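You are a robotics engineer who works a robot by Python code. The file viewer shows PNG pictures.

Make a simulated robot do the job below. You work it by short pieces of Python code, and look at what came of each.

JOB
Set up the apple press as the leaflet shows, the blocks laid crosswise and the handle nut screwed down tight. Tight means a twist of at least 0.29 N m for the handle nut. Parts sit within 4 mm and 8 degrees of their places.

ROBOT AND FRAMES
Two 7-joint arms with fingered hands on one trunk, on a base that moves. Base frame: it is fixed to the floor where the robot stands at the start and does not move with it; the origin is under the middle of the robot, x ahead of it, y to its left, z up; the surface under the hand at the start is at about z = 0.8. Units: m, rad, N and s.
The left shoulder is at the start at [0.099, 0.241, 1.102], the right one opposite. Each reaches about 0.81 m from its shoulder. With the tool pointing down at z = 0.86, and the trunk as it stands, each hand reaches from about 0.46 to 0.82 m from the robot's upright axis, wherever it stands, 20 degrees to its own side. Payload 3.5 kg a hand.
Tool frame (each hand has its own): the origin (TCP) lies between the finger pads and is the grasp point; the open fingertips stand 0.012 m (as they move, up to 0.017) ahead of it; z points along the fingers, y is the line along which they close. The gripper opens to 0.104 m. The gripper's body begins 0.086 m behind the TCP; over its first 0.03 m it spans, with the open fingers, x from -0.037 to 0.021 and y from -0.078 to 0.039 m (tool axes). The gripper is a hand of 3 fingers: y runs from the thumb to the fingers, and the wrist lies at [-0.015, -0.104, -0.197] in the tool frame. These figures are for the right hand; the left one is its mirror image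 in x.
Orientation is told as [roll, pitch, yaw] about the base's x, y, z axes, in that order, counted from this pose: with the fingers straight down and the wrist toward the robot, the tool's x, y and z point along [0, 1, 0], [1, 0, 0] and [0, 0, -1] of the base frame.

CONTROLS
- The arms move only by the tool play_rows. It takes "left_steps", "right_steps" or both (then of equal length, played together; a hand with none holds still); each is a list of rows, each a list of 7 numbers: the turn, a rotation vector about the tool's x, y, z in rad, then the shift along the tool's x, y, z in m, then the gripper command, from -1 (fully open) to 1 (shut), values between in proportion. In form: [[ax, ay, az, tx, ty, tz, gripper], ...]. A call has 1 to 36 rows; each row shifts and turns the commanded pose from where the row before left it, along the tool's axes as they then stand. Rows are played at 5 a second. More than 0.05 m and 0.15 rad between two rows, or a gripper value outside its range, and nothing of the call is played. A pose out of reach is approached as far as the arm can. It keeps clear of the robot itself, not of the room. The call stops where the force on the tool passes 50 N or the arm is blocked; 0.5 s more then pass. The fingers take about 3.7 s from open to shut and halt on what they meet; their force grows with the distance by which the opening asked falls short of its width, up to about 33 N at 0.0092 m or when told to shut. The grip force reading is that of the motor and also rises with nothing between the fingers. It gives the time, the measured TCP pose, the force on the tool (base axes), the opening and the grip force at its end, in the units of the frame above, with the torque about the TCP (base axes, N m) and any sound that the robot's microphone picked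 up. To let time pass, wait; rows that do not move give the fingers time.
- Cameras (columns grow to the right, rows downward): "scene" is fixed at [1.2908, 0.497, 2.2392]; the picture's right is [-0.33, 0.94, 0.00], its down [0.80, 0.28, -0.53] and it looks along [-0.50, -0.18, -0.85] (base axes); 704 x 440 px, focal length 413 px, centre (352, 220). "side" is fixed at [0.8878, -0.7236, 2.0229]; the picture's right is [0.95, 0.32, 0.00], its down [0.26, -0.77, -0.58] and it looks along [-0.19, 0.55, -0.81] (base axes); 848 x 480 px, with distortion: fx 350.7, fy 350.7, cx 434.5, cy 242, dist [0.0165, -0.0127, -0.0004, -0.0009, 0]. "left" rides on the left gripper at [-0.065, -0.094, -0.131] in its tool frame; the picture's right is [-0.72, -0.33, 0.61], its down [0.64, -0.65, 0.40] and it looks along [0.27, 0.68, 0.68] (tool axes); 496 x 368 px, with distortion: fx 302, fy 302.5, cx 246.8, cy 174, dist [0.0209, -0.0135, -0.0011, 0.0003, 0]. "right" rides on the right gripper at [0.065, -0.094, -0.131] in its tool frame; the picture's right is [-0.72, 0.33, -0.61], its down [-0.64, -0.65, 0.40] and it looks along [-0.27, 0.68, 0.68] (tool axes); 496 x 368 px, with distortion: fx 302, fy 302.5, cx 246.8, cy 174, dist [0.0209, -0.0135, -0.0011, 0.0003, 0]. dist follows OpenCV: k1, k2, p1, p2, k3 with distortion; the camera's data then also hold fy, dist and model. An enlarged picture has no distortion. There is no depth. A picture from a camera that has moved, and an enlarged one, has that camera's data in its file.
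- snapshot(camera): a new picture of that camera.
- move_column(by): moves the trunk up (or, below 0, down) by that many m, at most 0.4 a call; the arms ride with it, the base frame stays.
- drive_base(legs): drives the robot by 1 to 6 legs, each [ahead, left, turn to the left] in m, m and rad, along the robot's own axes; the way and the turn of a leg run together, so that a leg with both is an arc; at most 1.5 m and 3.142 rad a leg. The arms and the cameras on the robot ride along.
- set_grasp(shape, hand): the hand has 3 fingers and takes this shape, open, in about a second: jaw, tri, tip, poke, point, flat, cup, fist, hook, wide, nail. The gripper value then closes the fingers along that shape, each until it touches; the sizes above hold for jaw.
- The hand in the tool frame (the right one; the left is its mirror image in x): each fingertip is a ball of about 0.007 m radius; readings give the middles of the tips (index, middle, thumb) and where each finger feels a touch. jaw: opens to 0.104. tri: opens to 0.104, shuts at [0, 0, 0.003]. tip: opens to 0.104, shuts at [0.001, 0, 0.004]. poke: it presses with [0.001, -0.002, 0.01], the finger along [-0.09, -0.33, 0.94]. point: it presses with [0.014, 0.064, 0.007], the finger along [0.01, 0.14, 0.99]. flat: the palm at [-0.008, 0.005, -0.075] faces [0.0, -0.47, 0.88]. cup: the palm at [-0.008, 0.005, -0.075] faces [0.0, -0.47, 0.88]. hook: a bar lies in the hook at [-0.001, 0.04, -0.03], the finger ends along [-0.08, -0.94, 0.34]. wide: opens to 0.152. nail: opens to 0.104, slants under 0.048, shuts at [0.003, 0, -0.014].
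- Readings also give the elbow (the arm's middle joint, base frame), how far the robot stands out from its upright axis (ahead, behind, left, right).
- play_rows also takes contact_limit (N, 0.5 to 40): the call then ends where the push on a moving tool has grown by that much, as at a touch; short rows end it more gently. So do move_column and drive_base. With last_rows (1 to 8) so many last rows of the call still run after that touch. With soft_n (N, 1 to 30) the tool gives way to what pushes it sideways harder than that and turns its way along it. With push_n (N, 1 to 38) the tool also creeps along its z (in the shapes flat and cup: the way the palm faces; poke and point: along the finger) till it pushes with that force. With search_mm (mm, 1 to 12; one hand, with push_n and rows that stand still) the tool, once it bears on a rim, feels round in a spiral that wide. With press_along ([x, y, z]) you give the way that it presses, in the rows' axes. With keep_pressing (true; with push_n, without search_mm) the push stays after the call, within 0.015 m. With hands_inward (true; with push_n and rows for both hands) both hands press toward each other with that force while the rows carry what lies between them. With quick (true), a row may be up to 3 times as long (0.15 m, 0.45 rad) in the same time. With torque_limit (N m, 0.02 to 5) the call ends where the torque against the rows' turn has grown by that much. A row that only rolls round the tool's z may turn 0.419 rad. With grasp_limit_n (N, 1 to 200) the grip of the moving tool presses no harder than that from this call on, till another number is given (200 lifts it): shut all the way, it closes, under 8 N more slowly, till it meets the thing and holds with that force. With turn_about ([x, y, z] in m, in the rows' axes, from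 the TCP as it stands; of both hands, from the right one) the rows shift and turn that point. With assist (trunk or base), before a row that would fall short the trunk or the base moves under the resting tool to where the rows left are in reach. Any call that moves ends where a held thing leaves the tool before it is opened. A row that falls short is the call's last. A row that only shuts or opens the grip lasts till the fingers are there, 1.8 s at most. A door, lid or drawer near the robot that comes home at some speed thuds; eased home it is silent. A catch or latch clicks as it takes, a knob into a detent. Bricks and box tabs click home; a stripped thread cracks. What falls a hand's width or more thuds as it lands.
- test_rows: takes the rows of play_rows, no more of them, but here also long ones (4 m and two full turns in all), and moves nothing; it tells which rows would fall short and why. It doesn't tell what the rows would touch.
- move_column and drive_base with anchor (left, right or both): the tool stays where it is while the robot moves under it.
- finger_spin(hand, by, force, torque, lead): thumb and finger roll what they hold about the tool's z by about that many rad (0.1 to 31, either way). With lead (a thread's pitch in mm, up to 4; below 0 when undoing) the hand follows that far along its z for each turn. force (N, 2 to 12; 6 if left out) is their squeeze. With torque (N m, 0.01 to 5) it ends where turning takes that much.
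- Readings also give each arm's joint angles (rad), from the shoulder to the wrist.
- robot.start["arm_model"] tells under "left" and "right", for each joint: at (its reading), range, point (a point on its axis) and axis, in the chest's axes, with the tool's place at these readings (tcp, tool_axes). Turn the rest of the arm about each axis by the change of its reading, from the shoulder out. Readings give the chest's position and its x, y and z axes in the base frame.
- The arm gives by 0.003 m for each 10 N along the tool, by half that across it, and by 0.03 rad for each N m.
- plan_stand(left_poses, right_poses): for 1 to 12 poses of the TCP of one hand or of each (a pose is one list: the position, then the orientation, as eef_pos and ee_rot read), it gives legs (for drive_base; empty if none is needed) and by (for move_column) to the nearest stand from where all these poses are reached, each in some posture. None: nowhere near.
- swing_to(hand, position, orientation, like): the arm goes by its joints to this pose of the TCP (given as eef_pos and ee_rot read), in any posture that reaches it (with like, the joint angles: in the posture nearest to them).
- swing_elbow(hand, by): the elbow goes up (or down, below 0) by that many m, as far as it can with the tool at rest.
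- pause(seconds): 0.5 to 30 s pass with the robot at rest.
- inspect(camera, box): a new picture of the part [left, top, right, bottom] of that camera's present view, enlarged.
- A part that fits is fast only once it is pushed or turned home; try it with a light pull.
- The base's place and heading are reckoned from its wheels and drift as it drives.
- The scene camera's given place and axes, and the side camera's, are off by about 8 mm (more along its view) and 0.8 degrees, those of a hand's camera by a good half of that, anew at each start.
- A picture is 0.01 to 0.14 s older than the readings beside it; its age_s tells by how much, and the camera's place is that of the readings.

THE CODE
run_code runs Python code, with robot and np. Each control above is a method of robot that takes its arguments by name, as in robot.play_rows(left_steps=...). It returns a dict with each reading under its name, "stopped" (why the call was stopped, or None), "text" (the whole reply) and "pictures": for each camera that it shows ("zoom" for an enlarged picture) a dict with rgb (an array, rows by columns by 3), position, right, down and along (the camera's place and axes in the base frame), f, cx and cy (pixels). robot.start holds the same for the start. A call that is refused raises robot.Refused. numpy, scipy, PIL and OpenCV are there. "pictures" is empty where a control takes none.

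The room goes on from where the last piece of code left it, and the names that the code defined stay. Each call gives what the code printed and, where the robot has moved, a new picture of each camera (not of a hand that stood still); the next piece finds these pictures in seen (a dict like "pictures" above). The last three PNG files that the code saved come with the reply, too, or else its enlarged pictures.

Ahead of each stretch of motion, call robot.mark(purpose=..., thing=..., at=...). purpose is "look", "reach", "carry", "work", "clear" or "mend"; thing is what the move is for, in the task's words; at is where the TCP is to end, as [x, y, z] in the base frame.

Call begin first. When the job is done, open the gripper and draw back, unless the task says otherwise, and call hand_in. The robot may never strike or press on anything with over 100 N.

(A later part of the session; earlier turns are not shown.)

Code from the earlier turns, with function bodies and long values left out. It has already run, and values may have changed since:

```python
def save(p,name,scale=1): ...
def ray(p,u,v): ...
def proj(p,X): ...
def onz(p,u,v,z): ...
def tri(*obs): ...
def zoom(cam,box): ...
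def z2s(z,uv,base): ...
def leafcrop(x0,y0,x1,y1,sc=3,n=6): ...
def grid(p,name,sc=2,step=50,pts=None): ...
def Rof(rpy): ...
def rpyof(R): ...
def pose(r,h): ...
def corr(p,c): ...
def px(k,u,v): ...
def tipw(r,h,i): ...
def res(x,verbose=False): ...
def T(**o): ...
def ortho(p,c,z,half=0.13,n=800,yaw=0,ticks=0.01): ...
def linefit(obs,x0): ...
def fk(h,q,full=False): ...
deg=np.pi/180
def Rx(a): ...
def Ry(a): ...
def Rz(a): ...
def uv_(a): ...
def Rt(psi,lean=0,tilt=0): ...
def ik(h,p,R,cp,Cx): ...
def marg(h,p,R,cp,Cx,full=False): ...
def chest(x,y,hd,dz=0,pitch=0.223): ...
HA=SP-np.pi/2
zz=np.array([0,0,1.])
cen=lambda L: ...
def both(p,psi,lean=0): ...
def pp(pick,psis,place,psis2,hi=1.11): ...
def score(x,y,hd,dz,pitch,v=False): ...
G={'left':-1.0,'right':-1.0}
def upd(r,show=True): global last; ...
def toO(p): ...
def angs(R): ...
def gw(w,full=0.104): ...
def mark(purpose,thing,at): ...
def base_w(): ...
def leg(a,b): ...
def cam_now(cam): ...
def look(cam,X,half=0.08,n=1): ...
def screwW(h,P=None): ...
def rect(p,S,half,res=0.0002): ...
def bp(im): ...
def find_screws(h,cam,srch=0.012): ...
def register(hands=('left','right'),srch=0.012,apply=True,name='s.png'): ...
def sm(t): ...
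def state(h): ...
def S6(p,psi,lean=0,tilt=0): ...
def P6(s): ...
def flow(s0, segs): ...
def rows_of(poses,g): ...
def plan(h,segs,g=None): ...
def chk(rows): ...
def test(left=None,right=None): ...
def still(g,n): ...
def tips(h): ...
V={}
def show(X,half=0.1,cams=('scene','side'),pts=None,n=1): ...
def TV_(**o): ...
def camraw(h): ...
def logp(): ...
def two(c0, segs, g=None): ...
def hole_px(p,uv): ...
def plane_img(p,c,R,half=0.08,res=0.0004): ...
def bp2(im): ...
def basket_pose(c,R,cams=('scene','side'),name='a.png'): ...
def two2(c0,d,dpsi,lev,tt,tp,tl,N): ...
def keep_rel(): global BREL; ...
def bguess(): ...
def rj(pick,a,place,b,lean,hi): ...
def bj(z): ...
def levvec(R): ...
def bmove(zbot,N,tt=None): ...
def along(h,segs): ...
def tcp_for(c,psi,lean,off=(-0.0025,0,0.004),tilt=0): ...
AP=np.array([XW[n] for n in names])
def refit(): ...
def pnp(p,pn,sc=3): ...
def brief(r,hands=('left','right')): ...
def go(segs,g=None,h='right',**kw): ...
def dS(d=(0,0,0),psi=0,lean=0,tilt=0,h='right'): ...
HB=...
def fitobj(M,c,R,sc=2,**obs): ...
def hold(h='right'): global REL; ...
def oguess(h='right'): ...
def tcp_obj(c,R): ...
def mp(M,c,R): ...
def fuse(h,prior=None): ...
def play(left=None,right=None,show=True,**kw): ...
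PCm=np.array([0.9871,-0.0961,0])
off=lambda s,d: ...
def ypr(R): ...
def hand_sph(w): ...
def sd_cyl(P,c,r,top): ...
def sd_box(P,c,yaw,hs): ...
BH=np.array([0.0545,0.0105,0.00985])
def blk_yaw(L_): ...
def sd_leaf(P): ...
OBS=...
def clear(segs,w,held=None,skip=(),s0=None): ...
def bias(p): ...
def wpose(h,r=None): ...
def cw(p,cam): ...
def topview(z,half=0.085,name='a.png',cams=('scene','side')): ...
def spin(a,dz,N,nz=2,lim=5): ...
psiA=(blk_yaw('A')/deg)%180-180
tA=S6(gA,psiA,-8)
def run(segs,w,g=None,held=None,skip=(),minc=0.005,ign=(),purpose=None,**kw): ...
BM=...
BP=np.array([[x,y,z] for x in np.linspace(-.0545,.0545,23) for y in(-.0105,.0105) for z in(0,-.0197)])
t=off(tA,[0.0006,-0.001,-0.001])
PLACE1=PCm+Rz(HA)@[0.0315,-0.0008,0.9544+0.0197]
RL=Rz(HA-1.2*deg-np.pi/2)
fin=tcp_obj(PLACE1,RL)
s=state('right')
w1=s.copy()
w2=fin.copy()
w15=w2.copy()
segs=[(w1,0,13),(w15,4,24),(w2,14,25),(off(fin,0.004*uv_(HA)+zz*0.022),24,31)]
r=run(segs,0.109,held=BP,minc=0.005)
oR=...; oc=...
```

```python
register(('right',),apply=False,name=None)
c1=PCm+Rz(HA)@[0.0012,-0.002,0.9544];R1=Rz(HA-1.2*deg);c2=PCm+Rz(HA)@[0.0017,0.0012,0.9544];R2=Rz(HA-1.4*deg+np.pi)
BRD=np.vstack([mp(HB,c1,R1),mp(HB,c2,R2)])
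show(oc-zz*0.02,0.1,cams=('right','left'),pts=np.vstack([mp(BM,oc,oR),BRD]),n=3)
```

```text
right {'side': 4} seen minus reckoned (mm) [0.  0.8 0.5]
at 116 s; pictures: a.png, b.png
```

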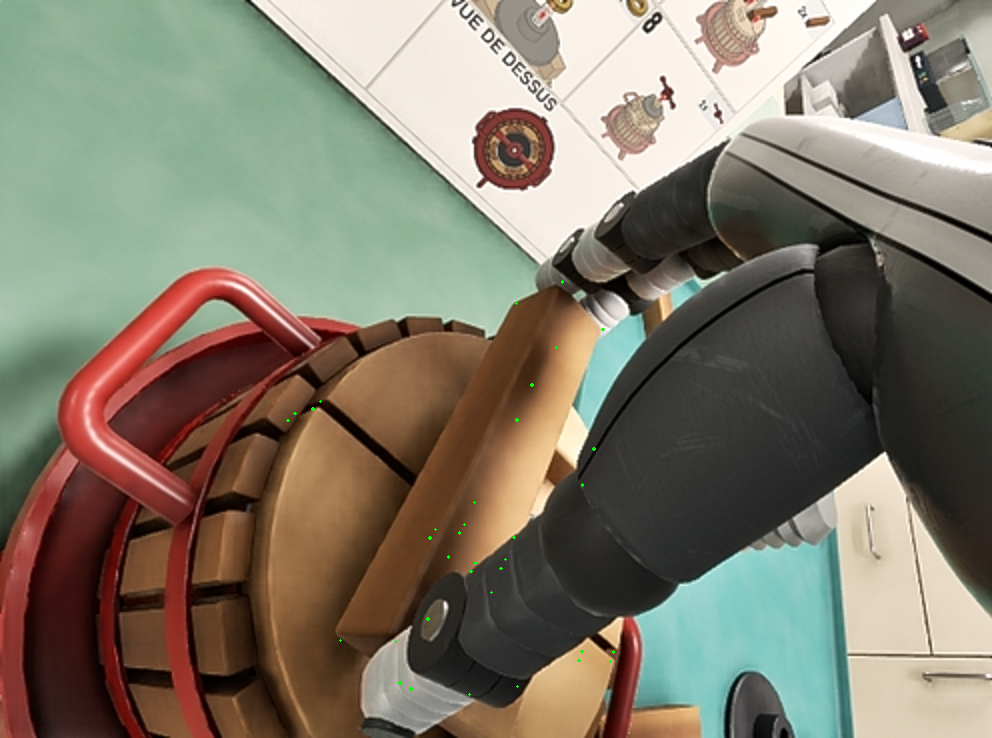

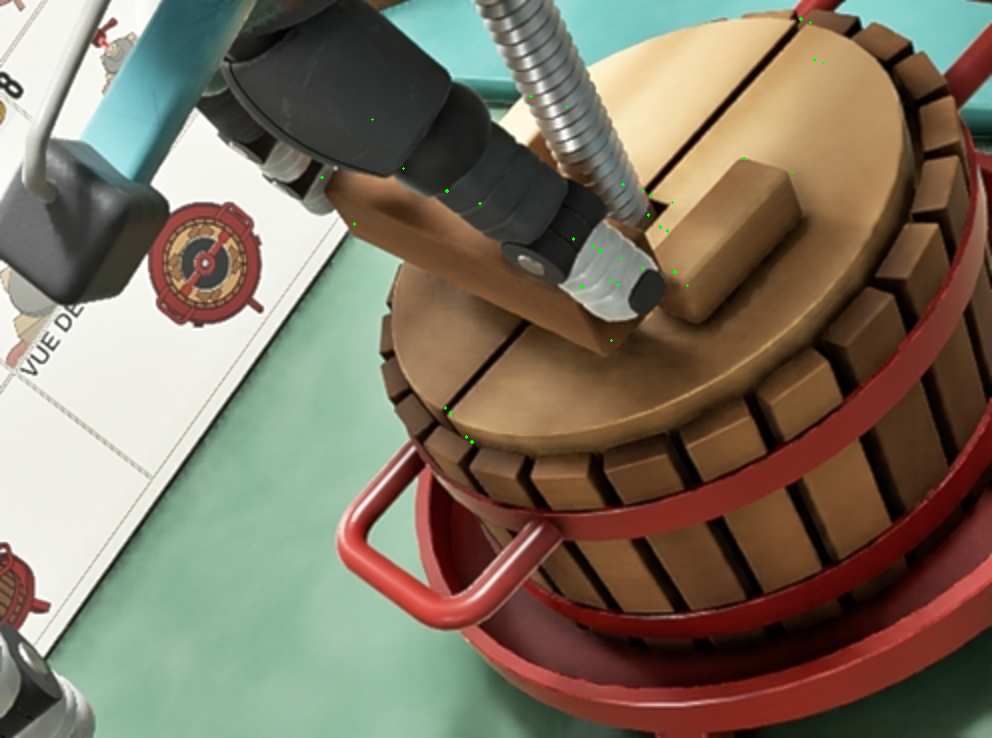

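```python
def sub(d,o): return {k:(v[0]-o[0],v[1]-o[1]) for k,v in d.items()}
loc=lambda c:Rz(-HA)@(c-PCm)
print('guess',loc(oc))
oc,oR=fitobj(BM,oc,oR,scene=dict(rrt=(857,607),rrb=(885,640)),left=sub(dict(flt=(323,186),flb=(352,236),rlb=(606,356),rrt=(640,232)),(-2.5,4)),right=sub(dict(flt=(558,283),flb=(513,304),frt=(601,329),rlb=(337,629)),(3.5,-4)))
print(loc(oc),'target',loc(PLACE1),ypr(RL));hold();fin=tcp_obj(PLACE1,RL);print(fin[3:]/deg)
def setdown(fin,w,N=11,extra=0.0015,lim=3.5,held=BP):
    s=state('right');mid=fin.copy();mid[2]=s[2]-0.002
    segs=[(mid,0,4),(off(fin,-zz*extra),2,N)]
    cl=clear(segs,w,held)
    if cl['hand-spindle']>0.003 and np.abs(fin[3:]-s[3:]).max()<5*deg and np.linalg.norm(fin[:2]-s[:2])<0.012: return go(segs,contact_limit=lim)
    print('NOT RUN')
r=setdown(fin,0.109)
if r:
    oc,oR=oguess();print(loc(oc))
    show(oc,0.075,cams=('scene','left'),pts=np.vstack([mp(BM,PLACE1,RL),BRD]))
```

```text
guess [ 0.0317 -0.0059  0.9979]
obj [ 1.0133 -0.1173  0.9955] ypr [-122.0534    0.542     0.4887] max res mm 0.9081694377723326 sd [0.4 0.6 1.2] [0.4 0.7 0.2] handcam off [ 0.0008  0.0003 -0.0003]
[ 0.0332 -0.0054  0.9955] target [ 0.0315 -0.0008  0.9741] [-120.9    0.     0. ]
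[-119.753    -8.2346   -0.19  ]
{'hand-spindle': (12.8, 11.0), 'obj-spindle': (13.0, 4.2), 'hand-basket': (8.5, 11.0), 'obj-basket': (1.9, 11.0), 'obj-handles': (22.9, 11.0), 'hand-knob1': (10.7, 10.3), 'obj-knob1': (2.1, 4.7), 'hand-knob2': (7.7, 11.0), 'obj-knob2': (1.4, 4.7), 'hand-boards': (6.1, 11.0), 'obj-boards': (-1.5, 11.0)}
t 118.6 stopped: stopped in row 11 (right hand): the force on the tool changed by as much as was asked; the commanded pose now lies on the row's line, as far along as the tool got {'right_touch': [[0.0072, 0.0518, -0.0033], [-0.0109, 0.0528, 0.0034], [0.0003, -0.0587, -0.0008]]}
  right [ 1.0157 -0.1155  0.9751] [-119.82   -8.31    0.17] F [-1.2, 0.3, 2.1] T [0.13, -0.09, 0.02] w 0.1044 gf 9.8 q [ 1.72 -0.04 -1.74  1.18  1.14 -1.84  1.98] tips [[0.0056, 0.0585, 0.0032], [-0.0108, 0.0571, 0.0043], [-0.0001, -0.0644, 0.0004]]
[0.0333 0.001  0.9766]
at 119 s; pictures: scene, right, side, a.png, b.png
```

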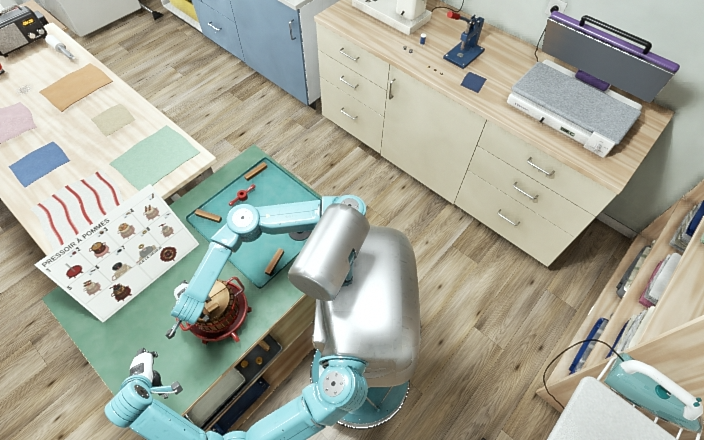

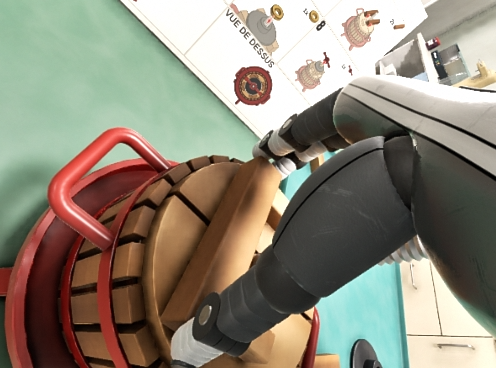

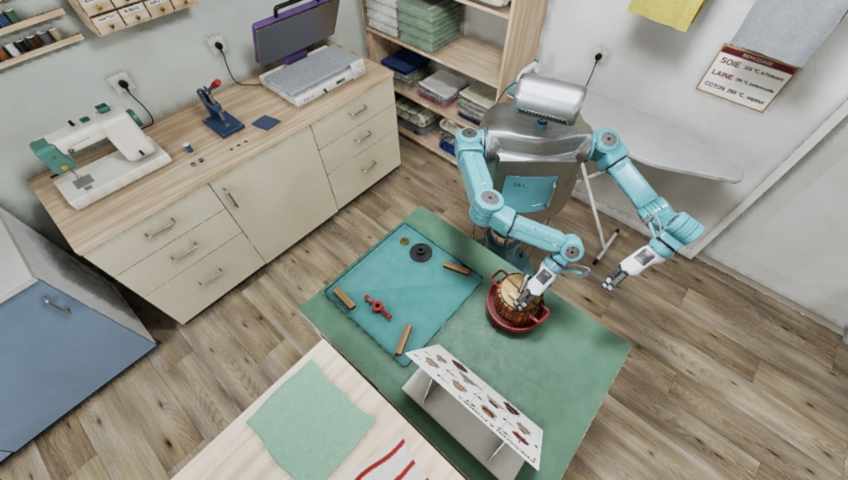

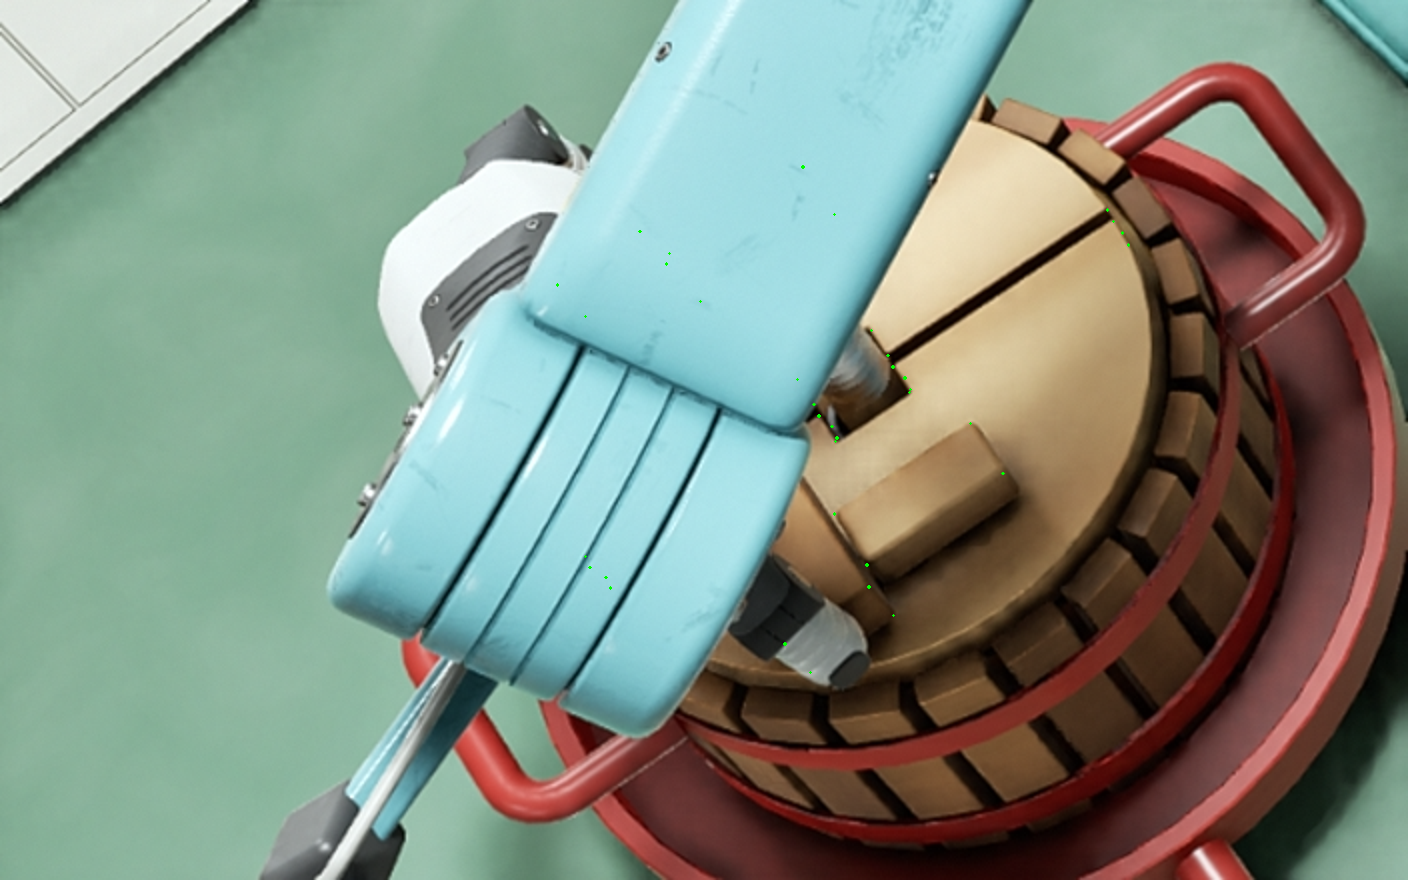

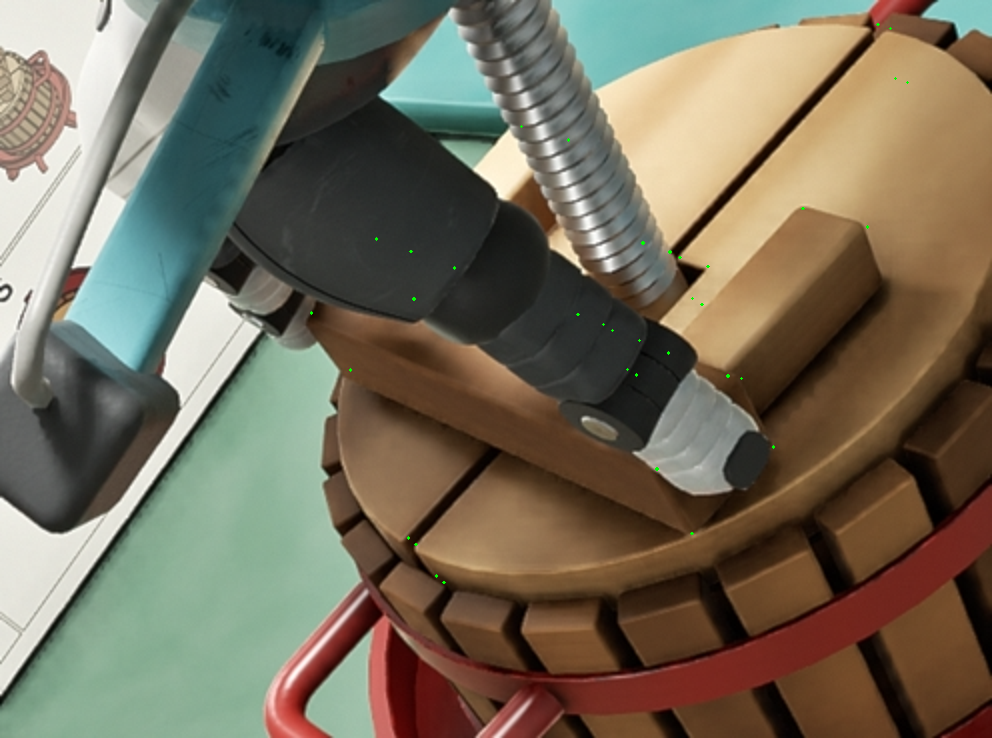

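```python
print('rim',linefit([('dn',(700,541)),('dn',(1000,812)),('sn',(500,418)),('sn',(200,655)),('rn',(600,720)),('rn',(950,472))],[0.635,-0.42,0.817,-0.37]))
mark('clear','first block',wpose('right')[0]+zz*0.11)
r=play(right=still(gw(0.13,0.152),1))
OBS['blk1']=lambda P:sd_box(P,PLACE1-zz*0.00985,HA-1.2*deg+np.pi/2,BH)
psiD=(blk_yaw('D')/deg)%180-180;gD=tcp_for(cen('D')-zz*0.0078,psiD,7,(-0.002,-0.001,0.003));tD=S6(gD,psiD,7);print(tD)
s=state('right');w1=off(s,zz*0.11+0.012*uv_(HA))
w2=tD.copy();w2[:3]=[0.65,-0.2,1.07]
segs=[(w1,0,7),(w2,5,19),(off(tD,zz*0.11),11,24),(off(tD,zz*0.03),19,28)]
r=run(segs,0.13,minc=0.003,purpose=('reach','second block',gD))
if r:
    register(('right',),apply=False,name=None)
    V['right']=look('right',cen('D'),0.12);grid(V['right'],'c.png',2,pts=np.vstack([AP,tips('right')]))
    topview(0.9741)
```

```text
rim (array([-0.4098,  0.8199, -0.3757]), array([-0.0004,  0.0001, -0.0013,  0.0012,  0.0014, -0.0009]))
t 119.9 stopped: None {'left_mean force': [-0.27, -0.05, 0.19], 'right_mean force': [-0.32, -0.08, 0.23]}
  right [ 1.0158 -0.1157  0.9748] [-119.87   -8.25   -0.12] F [-0.1, 0.4, -0.4] T [0.01, -0.01, 0.01] w 0.1302 gf 0.0 q [ 1.72 -0.04 -1.74  1.18  1.14 -1.84  1.98] tips [[0.0061, 0.0722, -0.0059], [-0.012, 0.0712, -0.0042], [0.001, -0.0718, -0.0062]]
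[ 0.6463 -0.3428  0.8237 -1.5514  0.1222  0.    ]
{'hand-spindle': (15.1, 0.0), 'hand-basket': (12.7, 0.0), 'hand-knob1': (19.9, 0.0), 'hand-D': (20.3, 28.0), 'hand-knob2': (16.1, 0.0), 'hand-boards': (12.1, 0.0), 'hand-blk1': (2.1, 0.0)}
margin 0.28 (28, np.float64(0.064), np.float64(0.0442))
NOT RUN {'hand-blk1': np.float64(0.002135858667524594)}
at 120 s; pictures: scene, right, side
```

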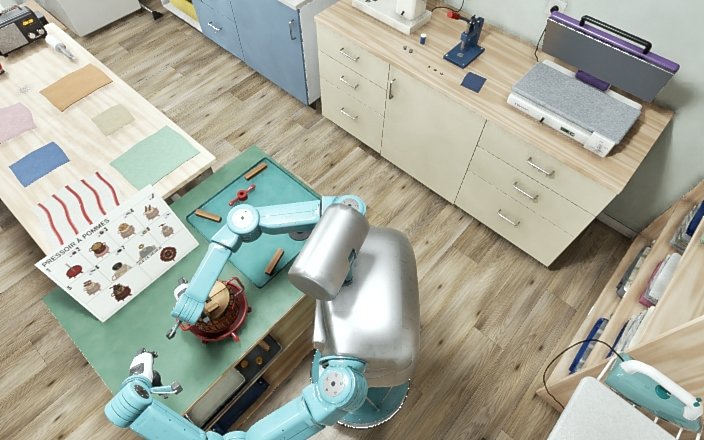

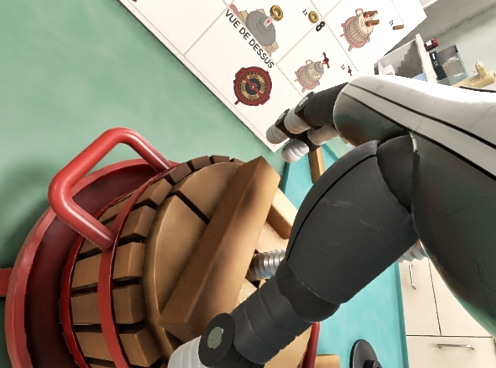

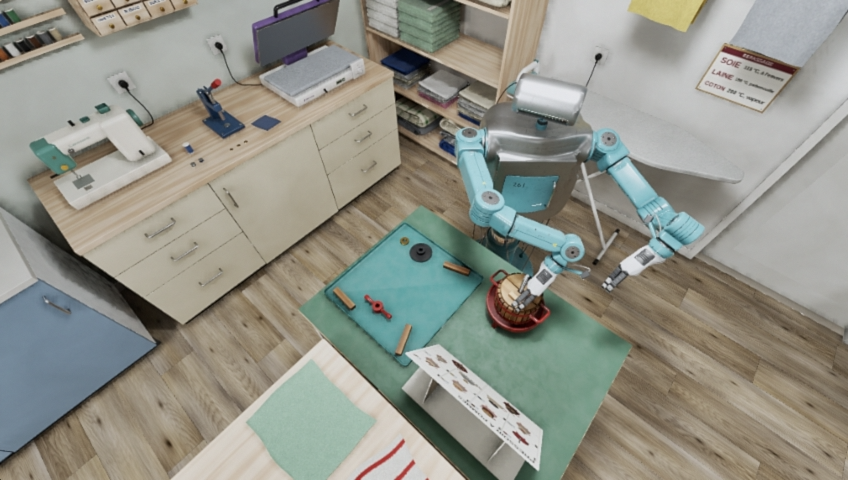

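```python
gD=tcp_for(cen('D')-zz*0.0058,psiD,2.5,(-0.0025,-0.0025,0.002),tilt=-3);tD=S6(gD,psiD,2.5,-3)
print(gD+np.array([[0.006,0.0585,0.003],[-0.011,0.057,0.004],[0,-0.064,0.0]])@Rt(*tD[3:]).T)
w2=tD.copy();w2[:3]=[0.65,-0.2,1.07]
segs=[(w1,0,7),(w2,5,19),(off(tD,zz*0.11),11,24),(off(tD,zz*0.03),19,28)]
r=run(segs,0.13,gw(0.126,0.152),minc=0.003,ign=('hand-blk1',),purpose=('reach','second block',gD)) if False else run(segs,0.13,[G['right']]*8+[gw(0.126,0.152)]*20,minc=0.003,ign=('hand-blk1',),purpose=('reach','second block',gD))
RIM=np.array([np.array([0.635,-0.4098,0.8199])+t*uv_(-0.3757) for t in np.arange(-0.08,0.06,0.01)])
if r:
    register(('right',),apply=False,name=None)
    V['right']=look('right',cen('D'),0.12);grid(V['right'],'c.png',2,pts=np.vstack([AP,tips('right'),RIM]))
    topview(0.9741)
```

```text
[[ 0.6543 -0.4026  0.8251]
 [ 0.6373 -0.4015  0.8232]
 [ 0.646  -0.2803  0.8214]]
{'hand-spindle': (15.1, 0.0), 'hand-basket': (12.7, 0.0), 'hand-knob1': (19.9, 0.0), 'hand-D': (17.2, 28.0), 'hand-knob2': (16.1, 0.0), 'hand-boards': (12.1, 0.0), 'hand-blk1': (2.1, 0.0)}
margin 0.28 (28, np.float64(0.061), np.float64(0.0441))
t 126.0 stopped: None {}
  right [ 0.6496 -0.3423  0.8543] [-88.9    2.35  -2.98] F [1.4, -0.1, -0.4] T [-0.04, 0.0, 0.01] w 0.1268 gf 0.0 q [ 1.54  0.87 -1.94  1.02  1.22 -0.5   0.84] tips [[0.0058, 0.0686, -0.0047], [-0.0108, 0.0695, -0.0028], [-0.0004, -0.0713, -0.0052]]
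right {'side': 4} seen minus reckoned (mm) [-0.7  1.5  0.1]
at 126 s; pictures: scene, right, side, c.png, a.png
```

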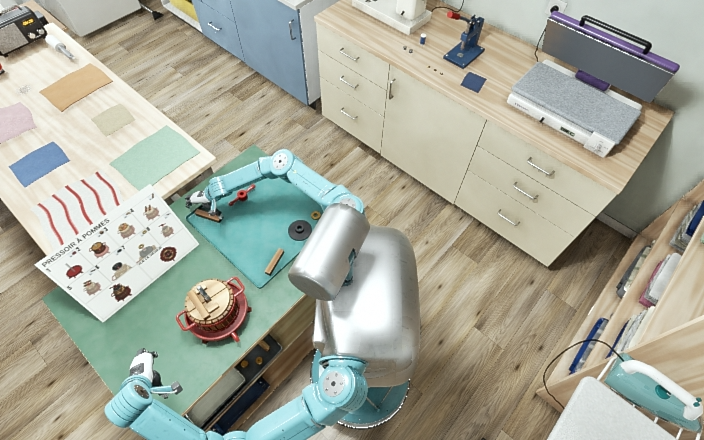

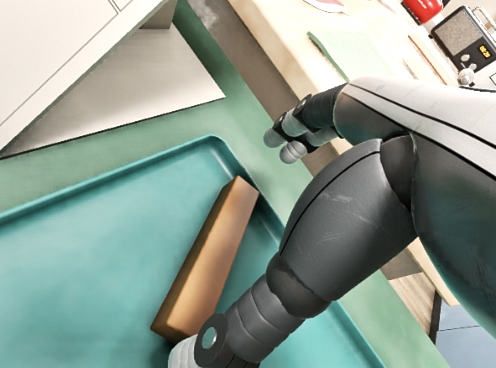

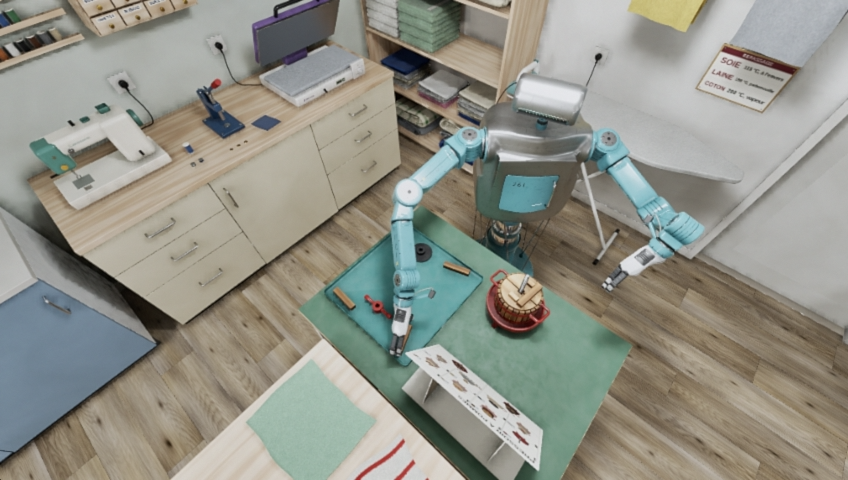

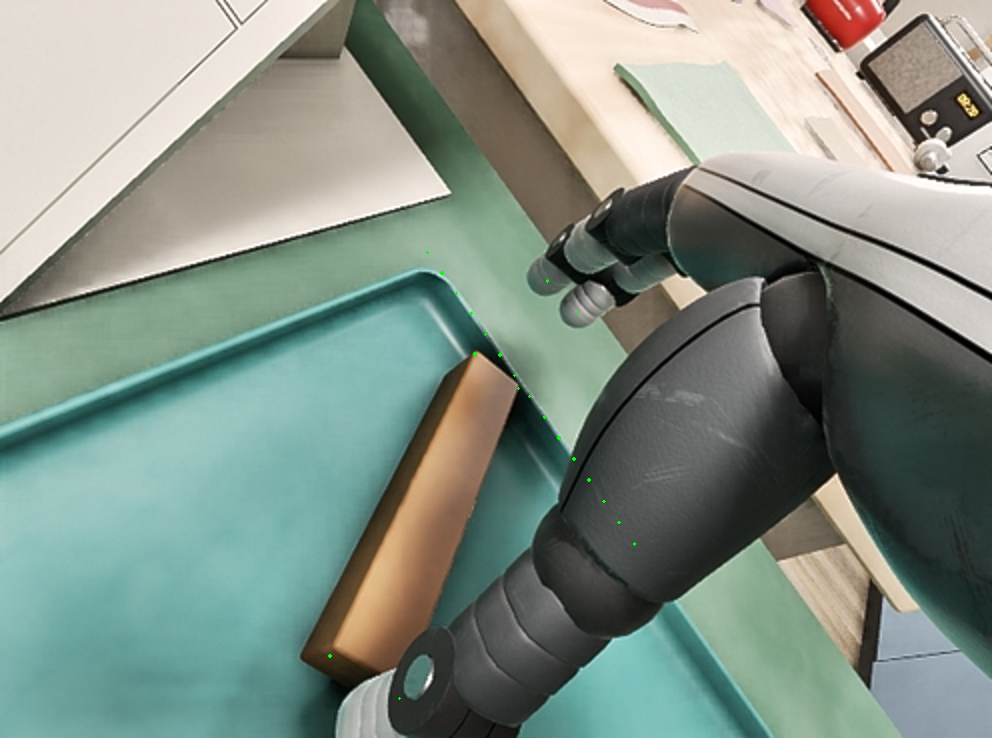

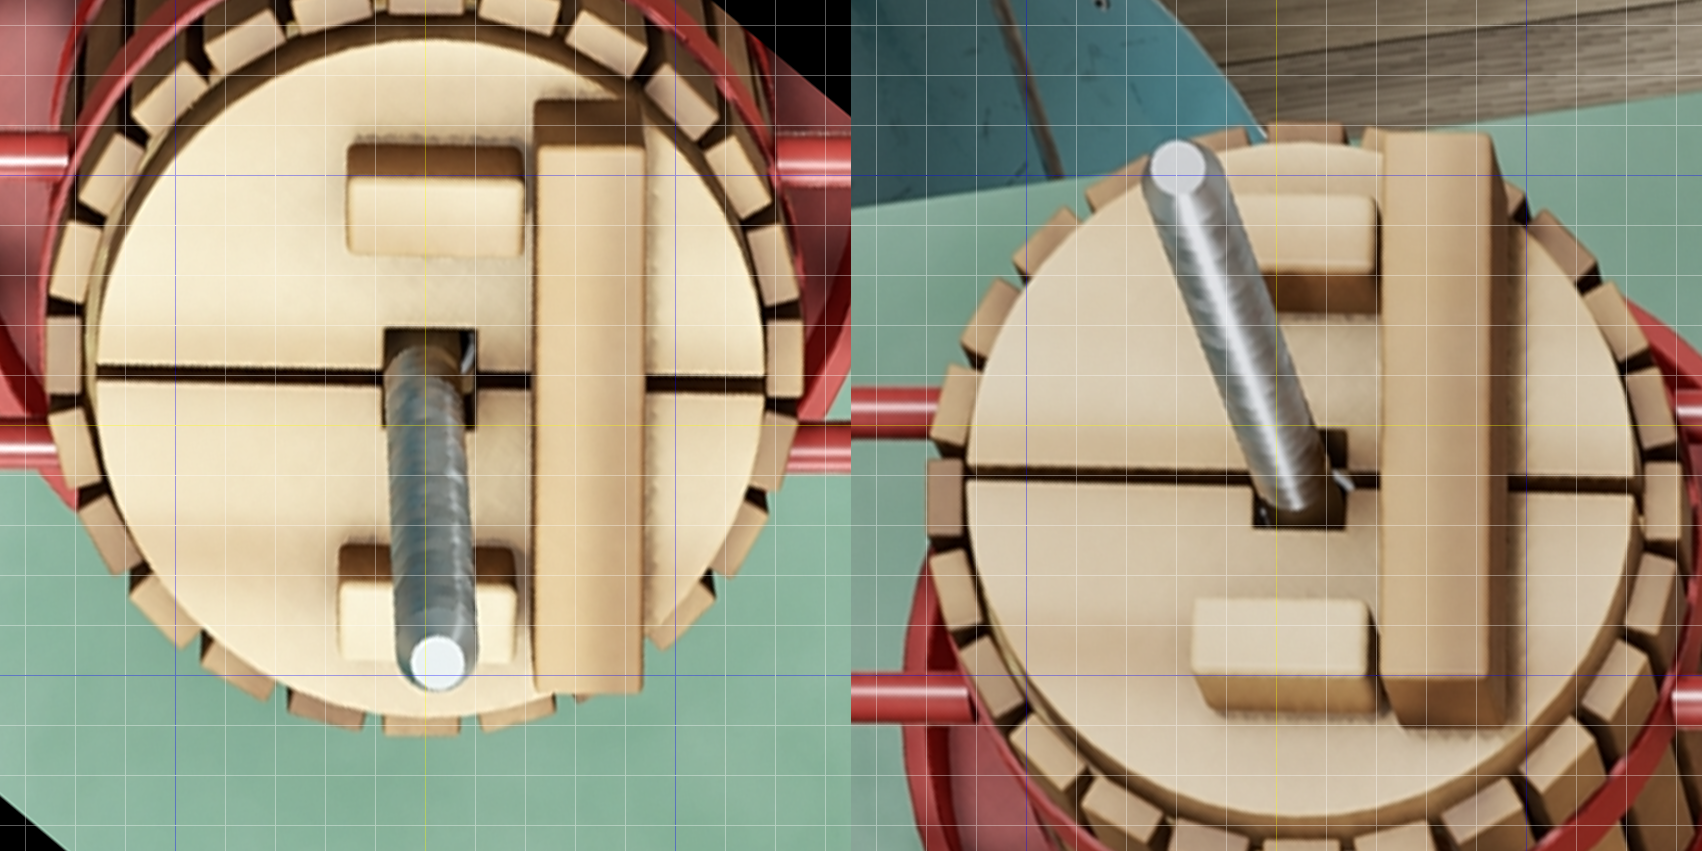

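```python
t=off(tD,[0,-0.0005,-0.0003])
r=go([(off(t,zz*0.014),0,4),(t,2,7)])
if np.linalg.norm(r['right_contact_force'])<3:
    r=play(right=still(1,1),grasp_limit_n=10)
BM={k:[v[0],v[1],0 if k[2]=='t' else -0.0208] for k,v in BM.items()};BP[:,2]*=0.0208/0.0197;BH[2]=0.0104
oc,oR=cen('D'),Rz(psiD*deg)
show(oc,0.09,cams=('scene','right'),pts=np.vstack([mp(BM,oc,oR),tips('right')]))
```

```text
t 127.8 stopped: None {}
  right [ 0.6452 -0.3456  0.8247] [-88.9    2.35  -2.98] F [0.3, 0.3, -0.6] T [0.02, -0.03, 0.0] w 0.1268 gf 0.1 q [ 1.45  0.81 -1.92  0.9   1.28 -0.44  0.76] tips [[0.0058, 0.0686, -0.0047], [-0.0108, 0.0695, -0.0028], [-0.0004, -0.0713, -0.0052]]
t 129.6 stopped: None {'left_mean force': [-0.22, -0.04, -0.04], 'right_mean force': [-0.16, -1.33, 0.87], 'right_touch': [[0.0059, 0.0555, 0.0023], [-0.0091, 0.0639, 0.0091], [0.0002, -0.0538, -0.0025]]}
  right [ 0.6458 -0.3462  0.8255] [-88.82   2.52  -3.27] F [-0.6, -2.1, 1.5] T [-0.16, 0.02, 0.01] w 0.1086 gf 10.1 q [ 1.46  0.81 -1.92  0.9   1.27 -0.44  0.78] tips [[0.0059, 0.061, 0.0018], [-0.0121, 0.0625, 0.0034], [-0.0002, -0.0596, 0.0006]]
at 130 s; pictures: scene, right, side, a.png, b.png
```

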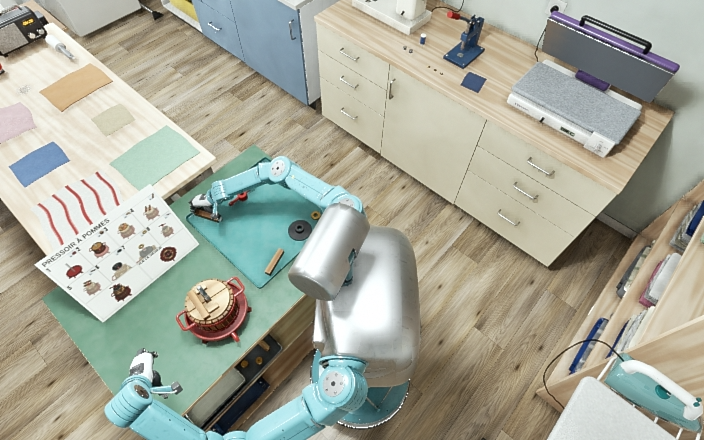

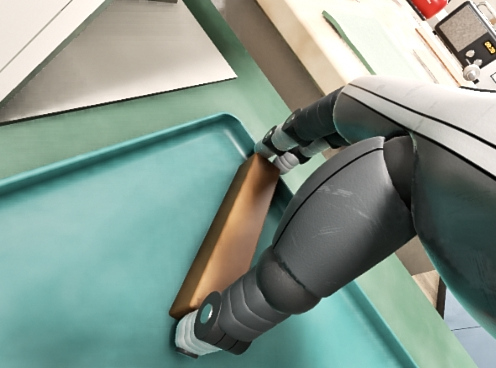

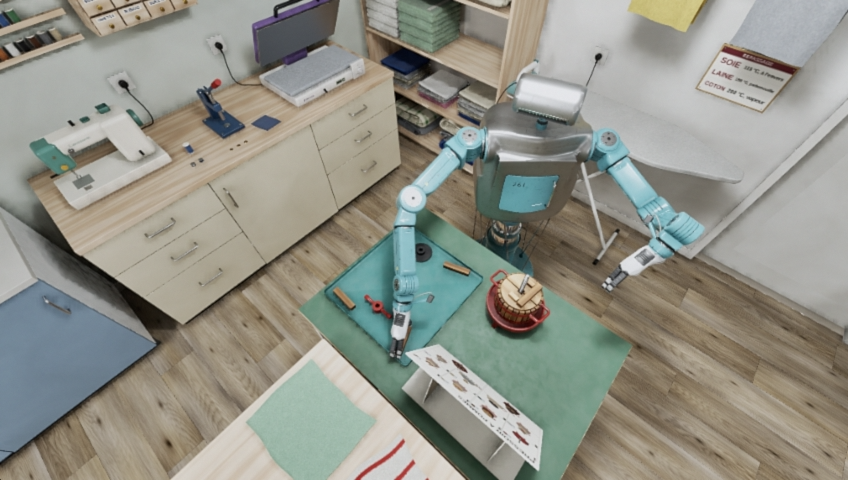

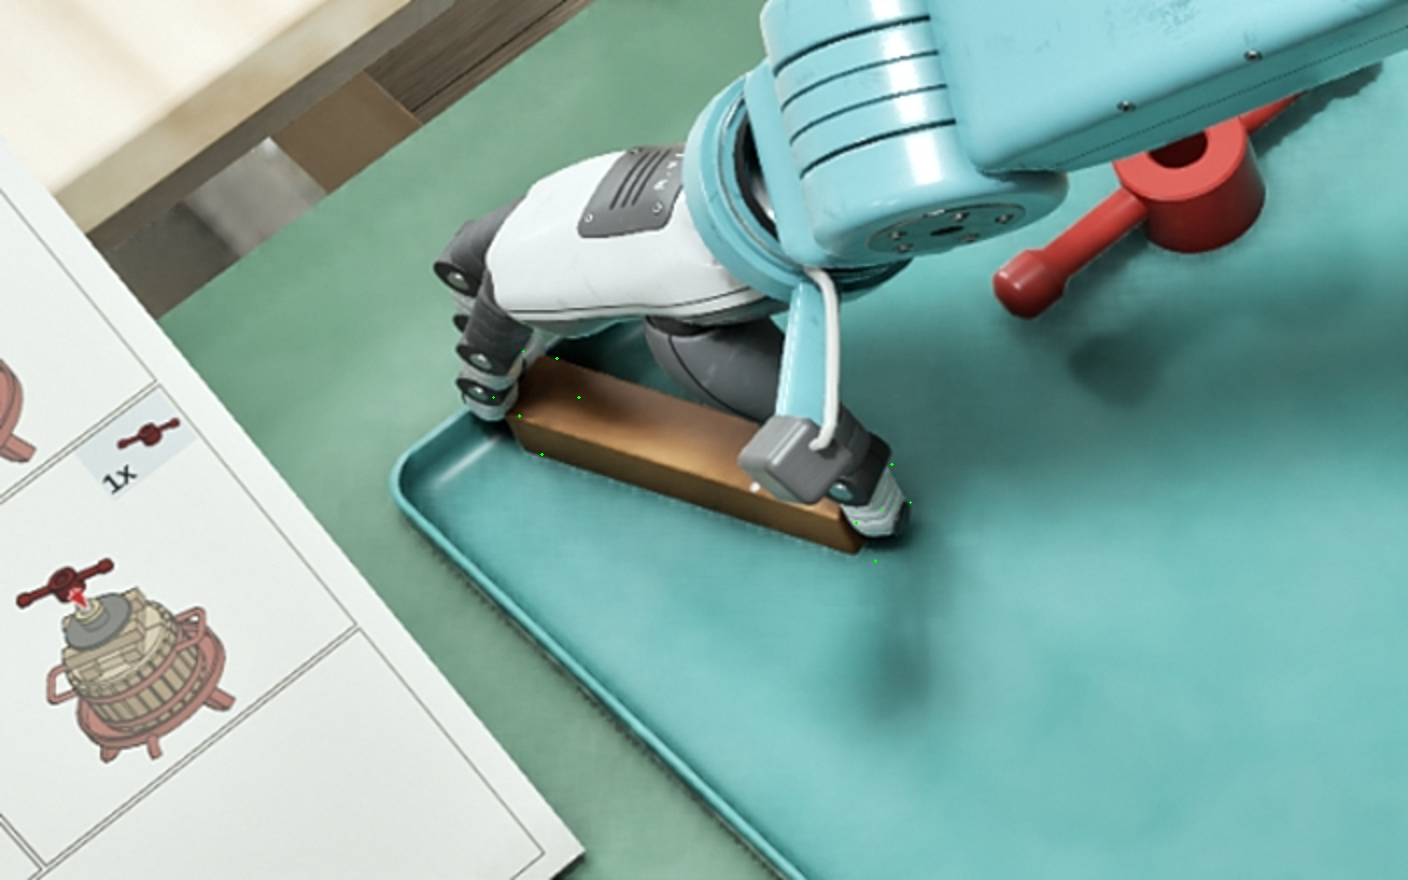

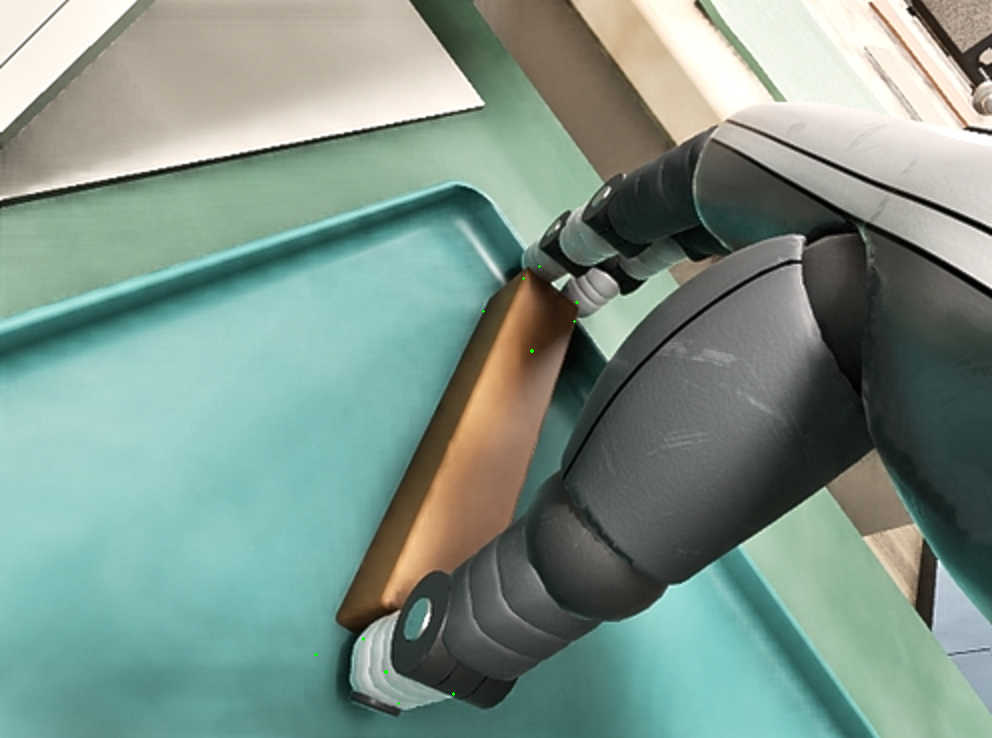

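```python
oc=cen('D')+0.0035*oR[:,0];hold()
ZB=0.9555;Z1=ZB+0.021
PLACE2=PCm+Rz(HA)@[-0.0303,0.0003,Z1];RL=Rz(HA-0.8*deg-np.pi/2)
mark('carry','second block',tcp_obj(PLACE2,RL)[:3])
r=go([(dS([0,0.009,0.002]),0,3),(dS([0,0.025,0.05]),2,8)])
oc,oR=oguess()
show(oc,0.09,cams=('scene','right'),pts=np.vstack([mp(BM,oc,oR),tips('right')]))
```

```text
t 131.6 stopped: None {'right_touch': [[0.0062, 0.0558, 0.0044], [-0.0111, 0.0561, 0.003], [0.0007, -0.054, -0.0043]]}
  right [ 0.6473 -0.3197  0.8746] [-88.9    2.4   -2.87] F [-0.3, -0.1, -0.3] T [0.03, 0.03, 0.01] w 0.0973 gf 10.6 q [ 1.61  0.98 -1.96  1.23  1.09 -0.57  0.98] tips [[0.0057, 0.0606, 0.0023], [-0.011, 0.0605, 0.0033], [0.0, -0.0606, 0.0017]]
at 132 s; pictures: scene, right, side, a.png, b.png
```

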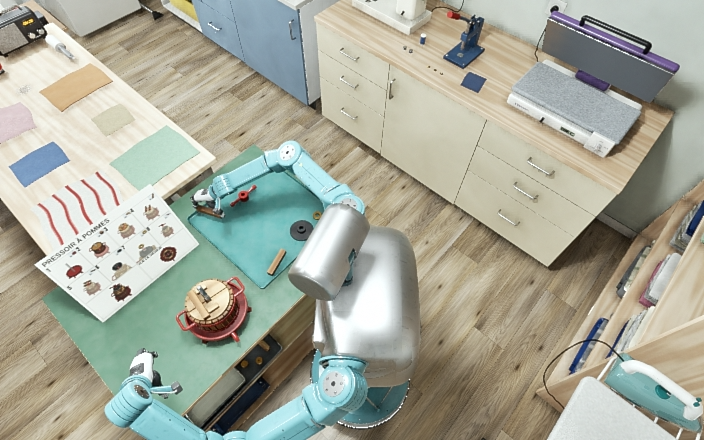

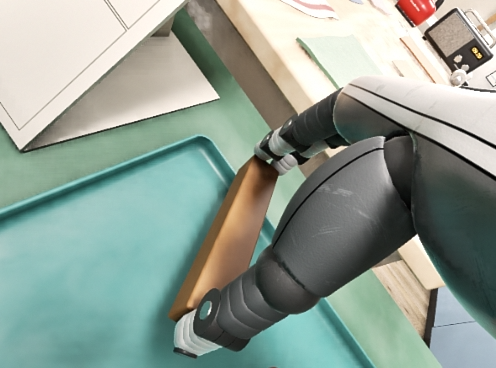

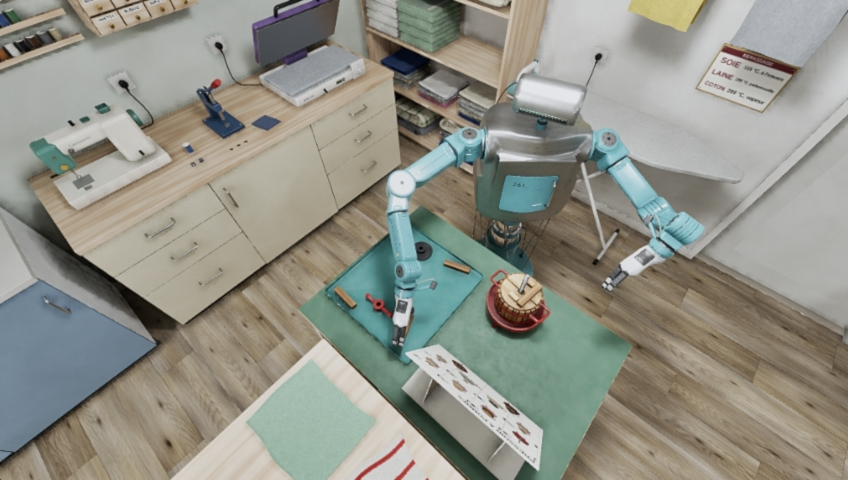

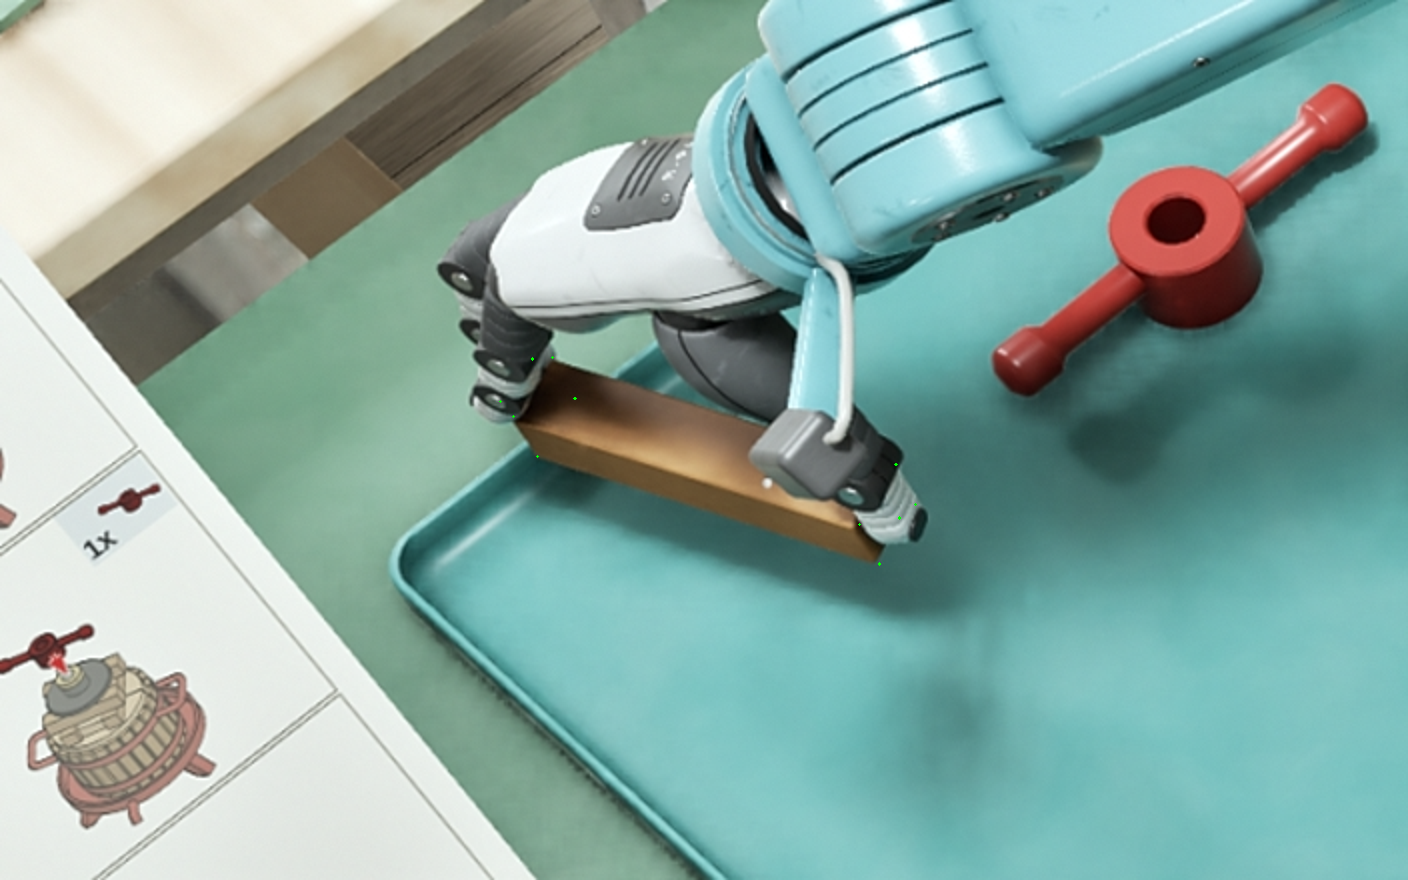

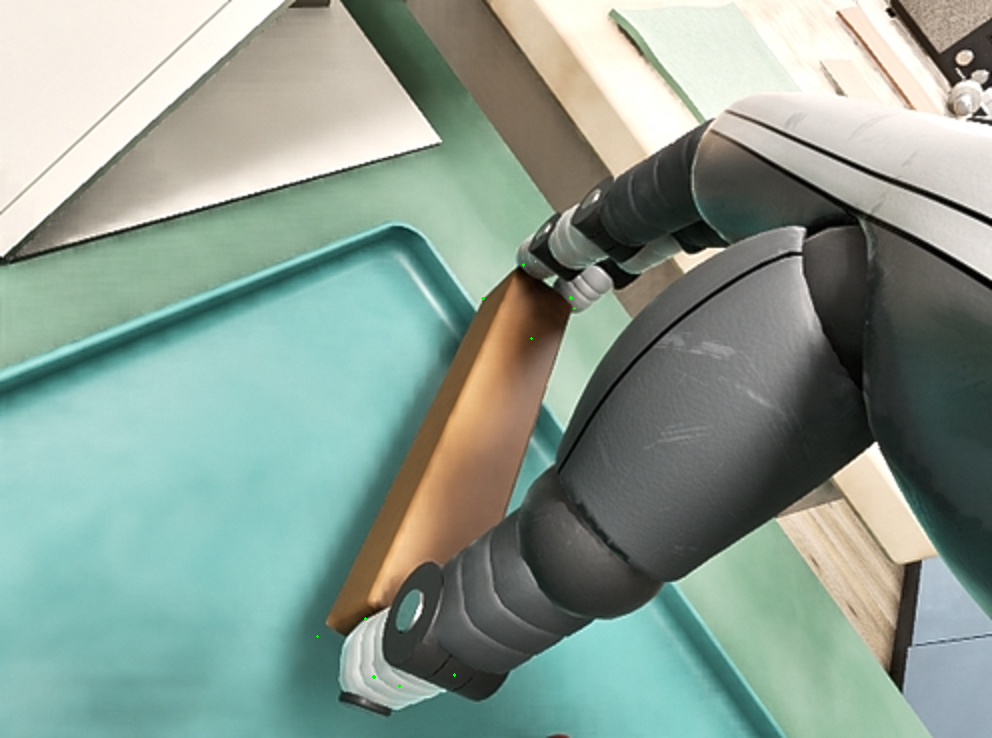

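```python
del OBS['D']
OBS['boards']=lambda P:sd_cyl(P,PCm,0.068,ZB)
B1=PCm+Rz(HA)@[0.0327,0.0027,Z1]
OBS['blk1']=lambda P:sd_box(P,B1-zz*0.0104,HA-0.2*deg+np.pi/2,BH)
fin=tcp_obj(PLACE2,RL);s=state('right')
w1=s.copy();w1[:3]=[0.66,-0.19,1.02]
segs=[(w1,0,10),(off(fin,-0.012*uv_(HA)+zz*0.045),3,18),(off(fin,-0.002*uv_(HA)+zz*0.022),15,21)]
r=run(segs,0.109,held=BP,minc=0.005)
if r:
    oc,oR=oguess()
    register(('right',),apply=False,name=None)
    show(oc,0.075,cams=('scene','side','left'),pts=np.vstack([mp(BM,oc,oR),mp(BM,B1,Rz(HA-0.2*deg-np.pi/2))]))
```

```text
{'hand-spindle': (19.1, 21.0), 'obj-spindle': (13.8, 21.0), 'obj-basket': (26.7, 21.0), 'hand-knob1': (23.9, 21.0), 'obj-knob1': (9.5, 21.0), 'hand-knob2': (20.6, 21.0), 'obj-knob2': (10.2, 21.0), 'hand-boards': (26.2, 21.0), 'obj-boards': (22.2, 21.0)}
margin 0.34 (21, np.float64(0.055), np.float64(0.0395))
t 134.3 stopped: stopped in row 11 (right hand): the held thing left the tool; the commanded pose is now the measured one {'heard': 'thud'}
  right [ 0.7963 -0.1337  1.0199] [-103.84    2.75   -2.81] F [-0.8, -0.3, 0.1] T [-0.02, 0.0, 0.01] w 0.0799 gf 0.1 q [ 1.91  0.92 -1.82  2.17  0.95 -1.58  1.86] tips [[0.0064, 0.0483, 0.0059], [-0.0106, 0.0441, 0.0037], [0.0005, -0.0445, 0.0026]]
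right {'side': 2} seen minus reckoned (mm) [0.8 0.2 1. ]
at 140 s; pictures: scene, right, side, a.png, b.png, c.png
```

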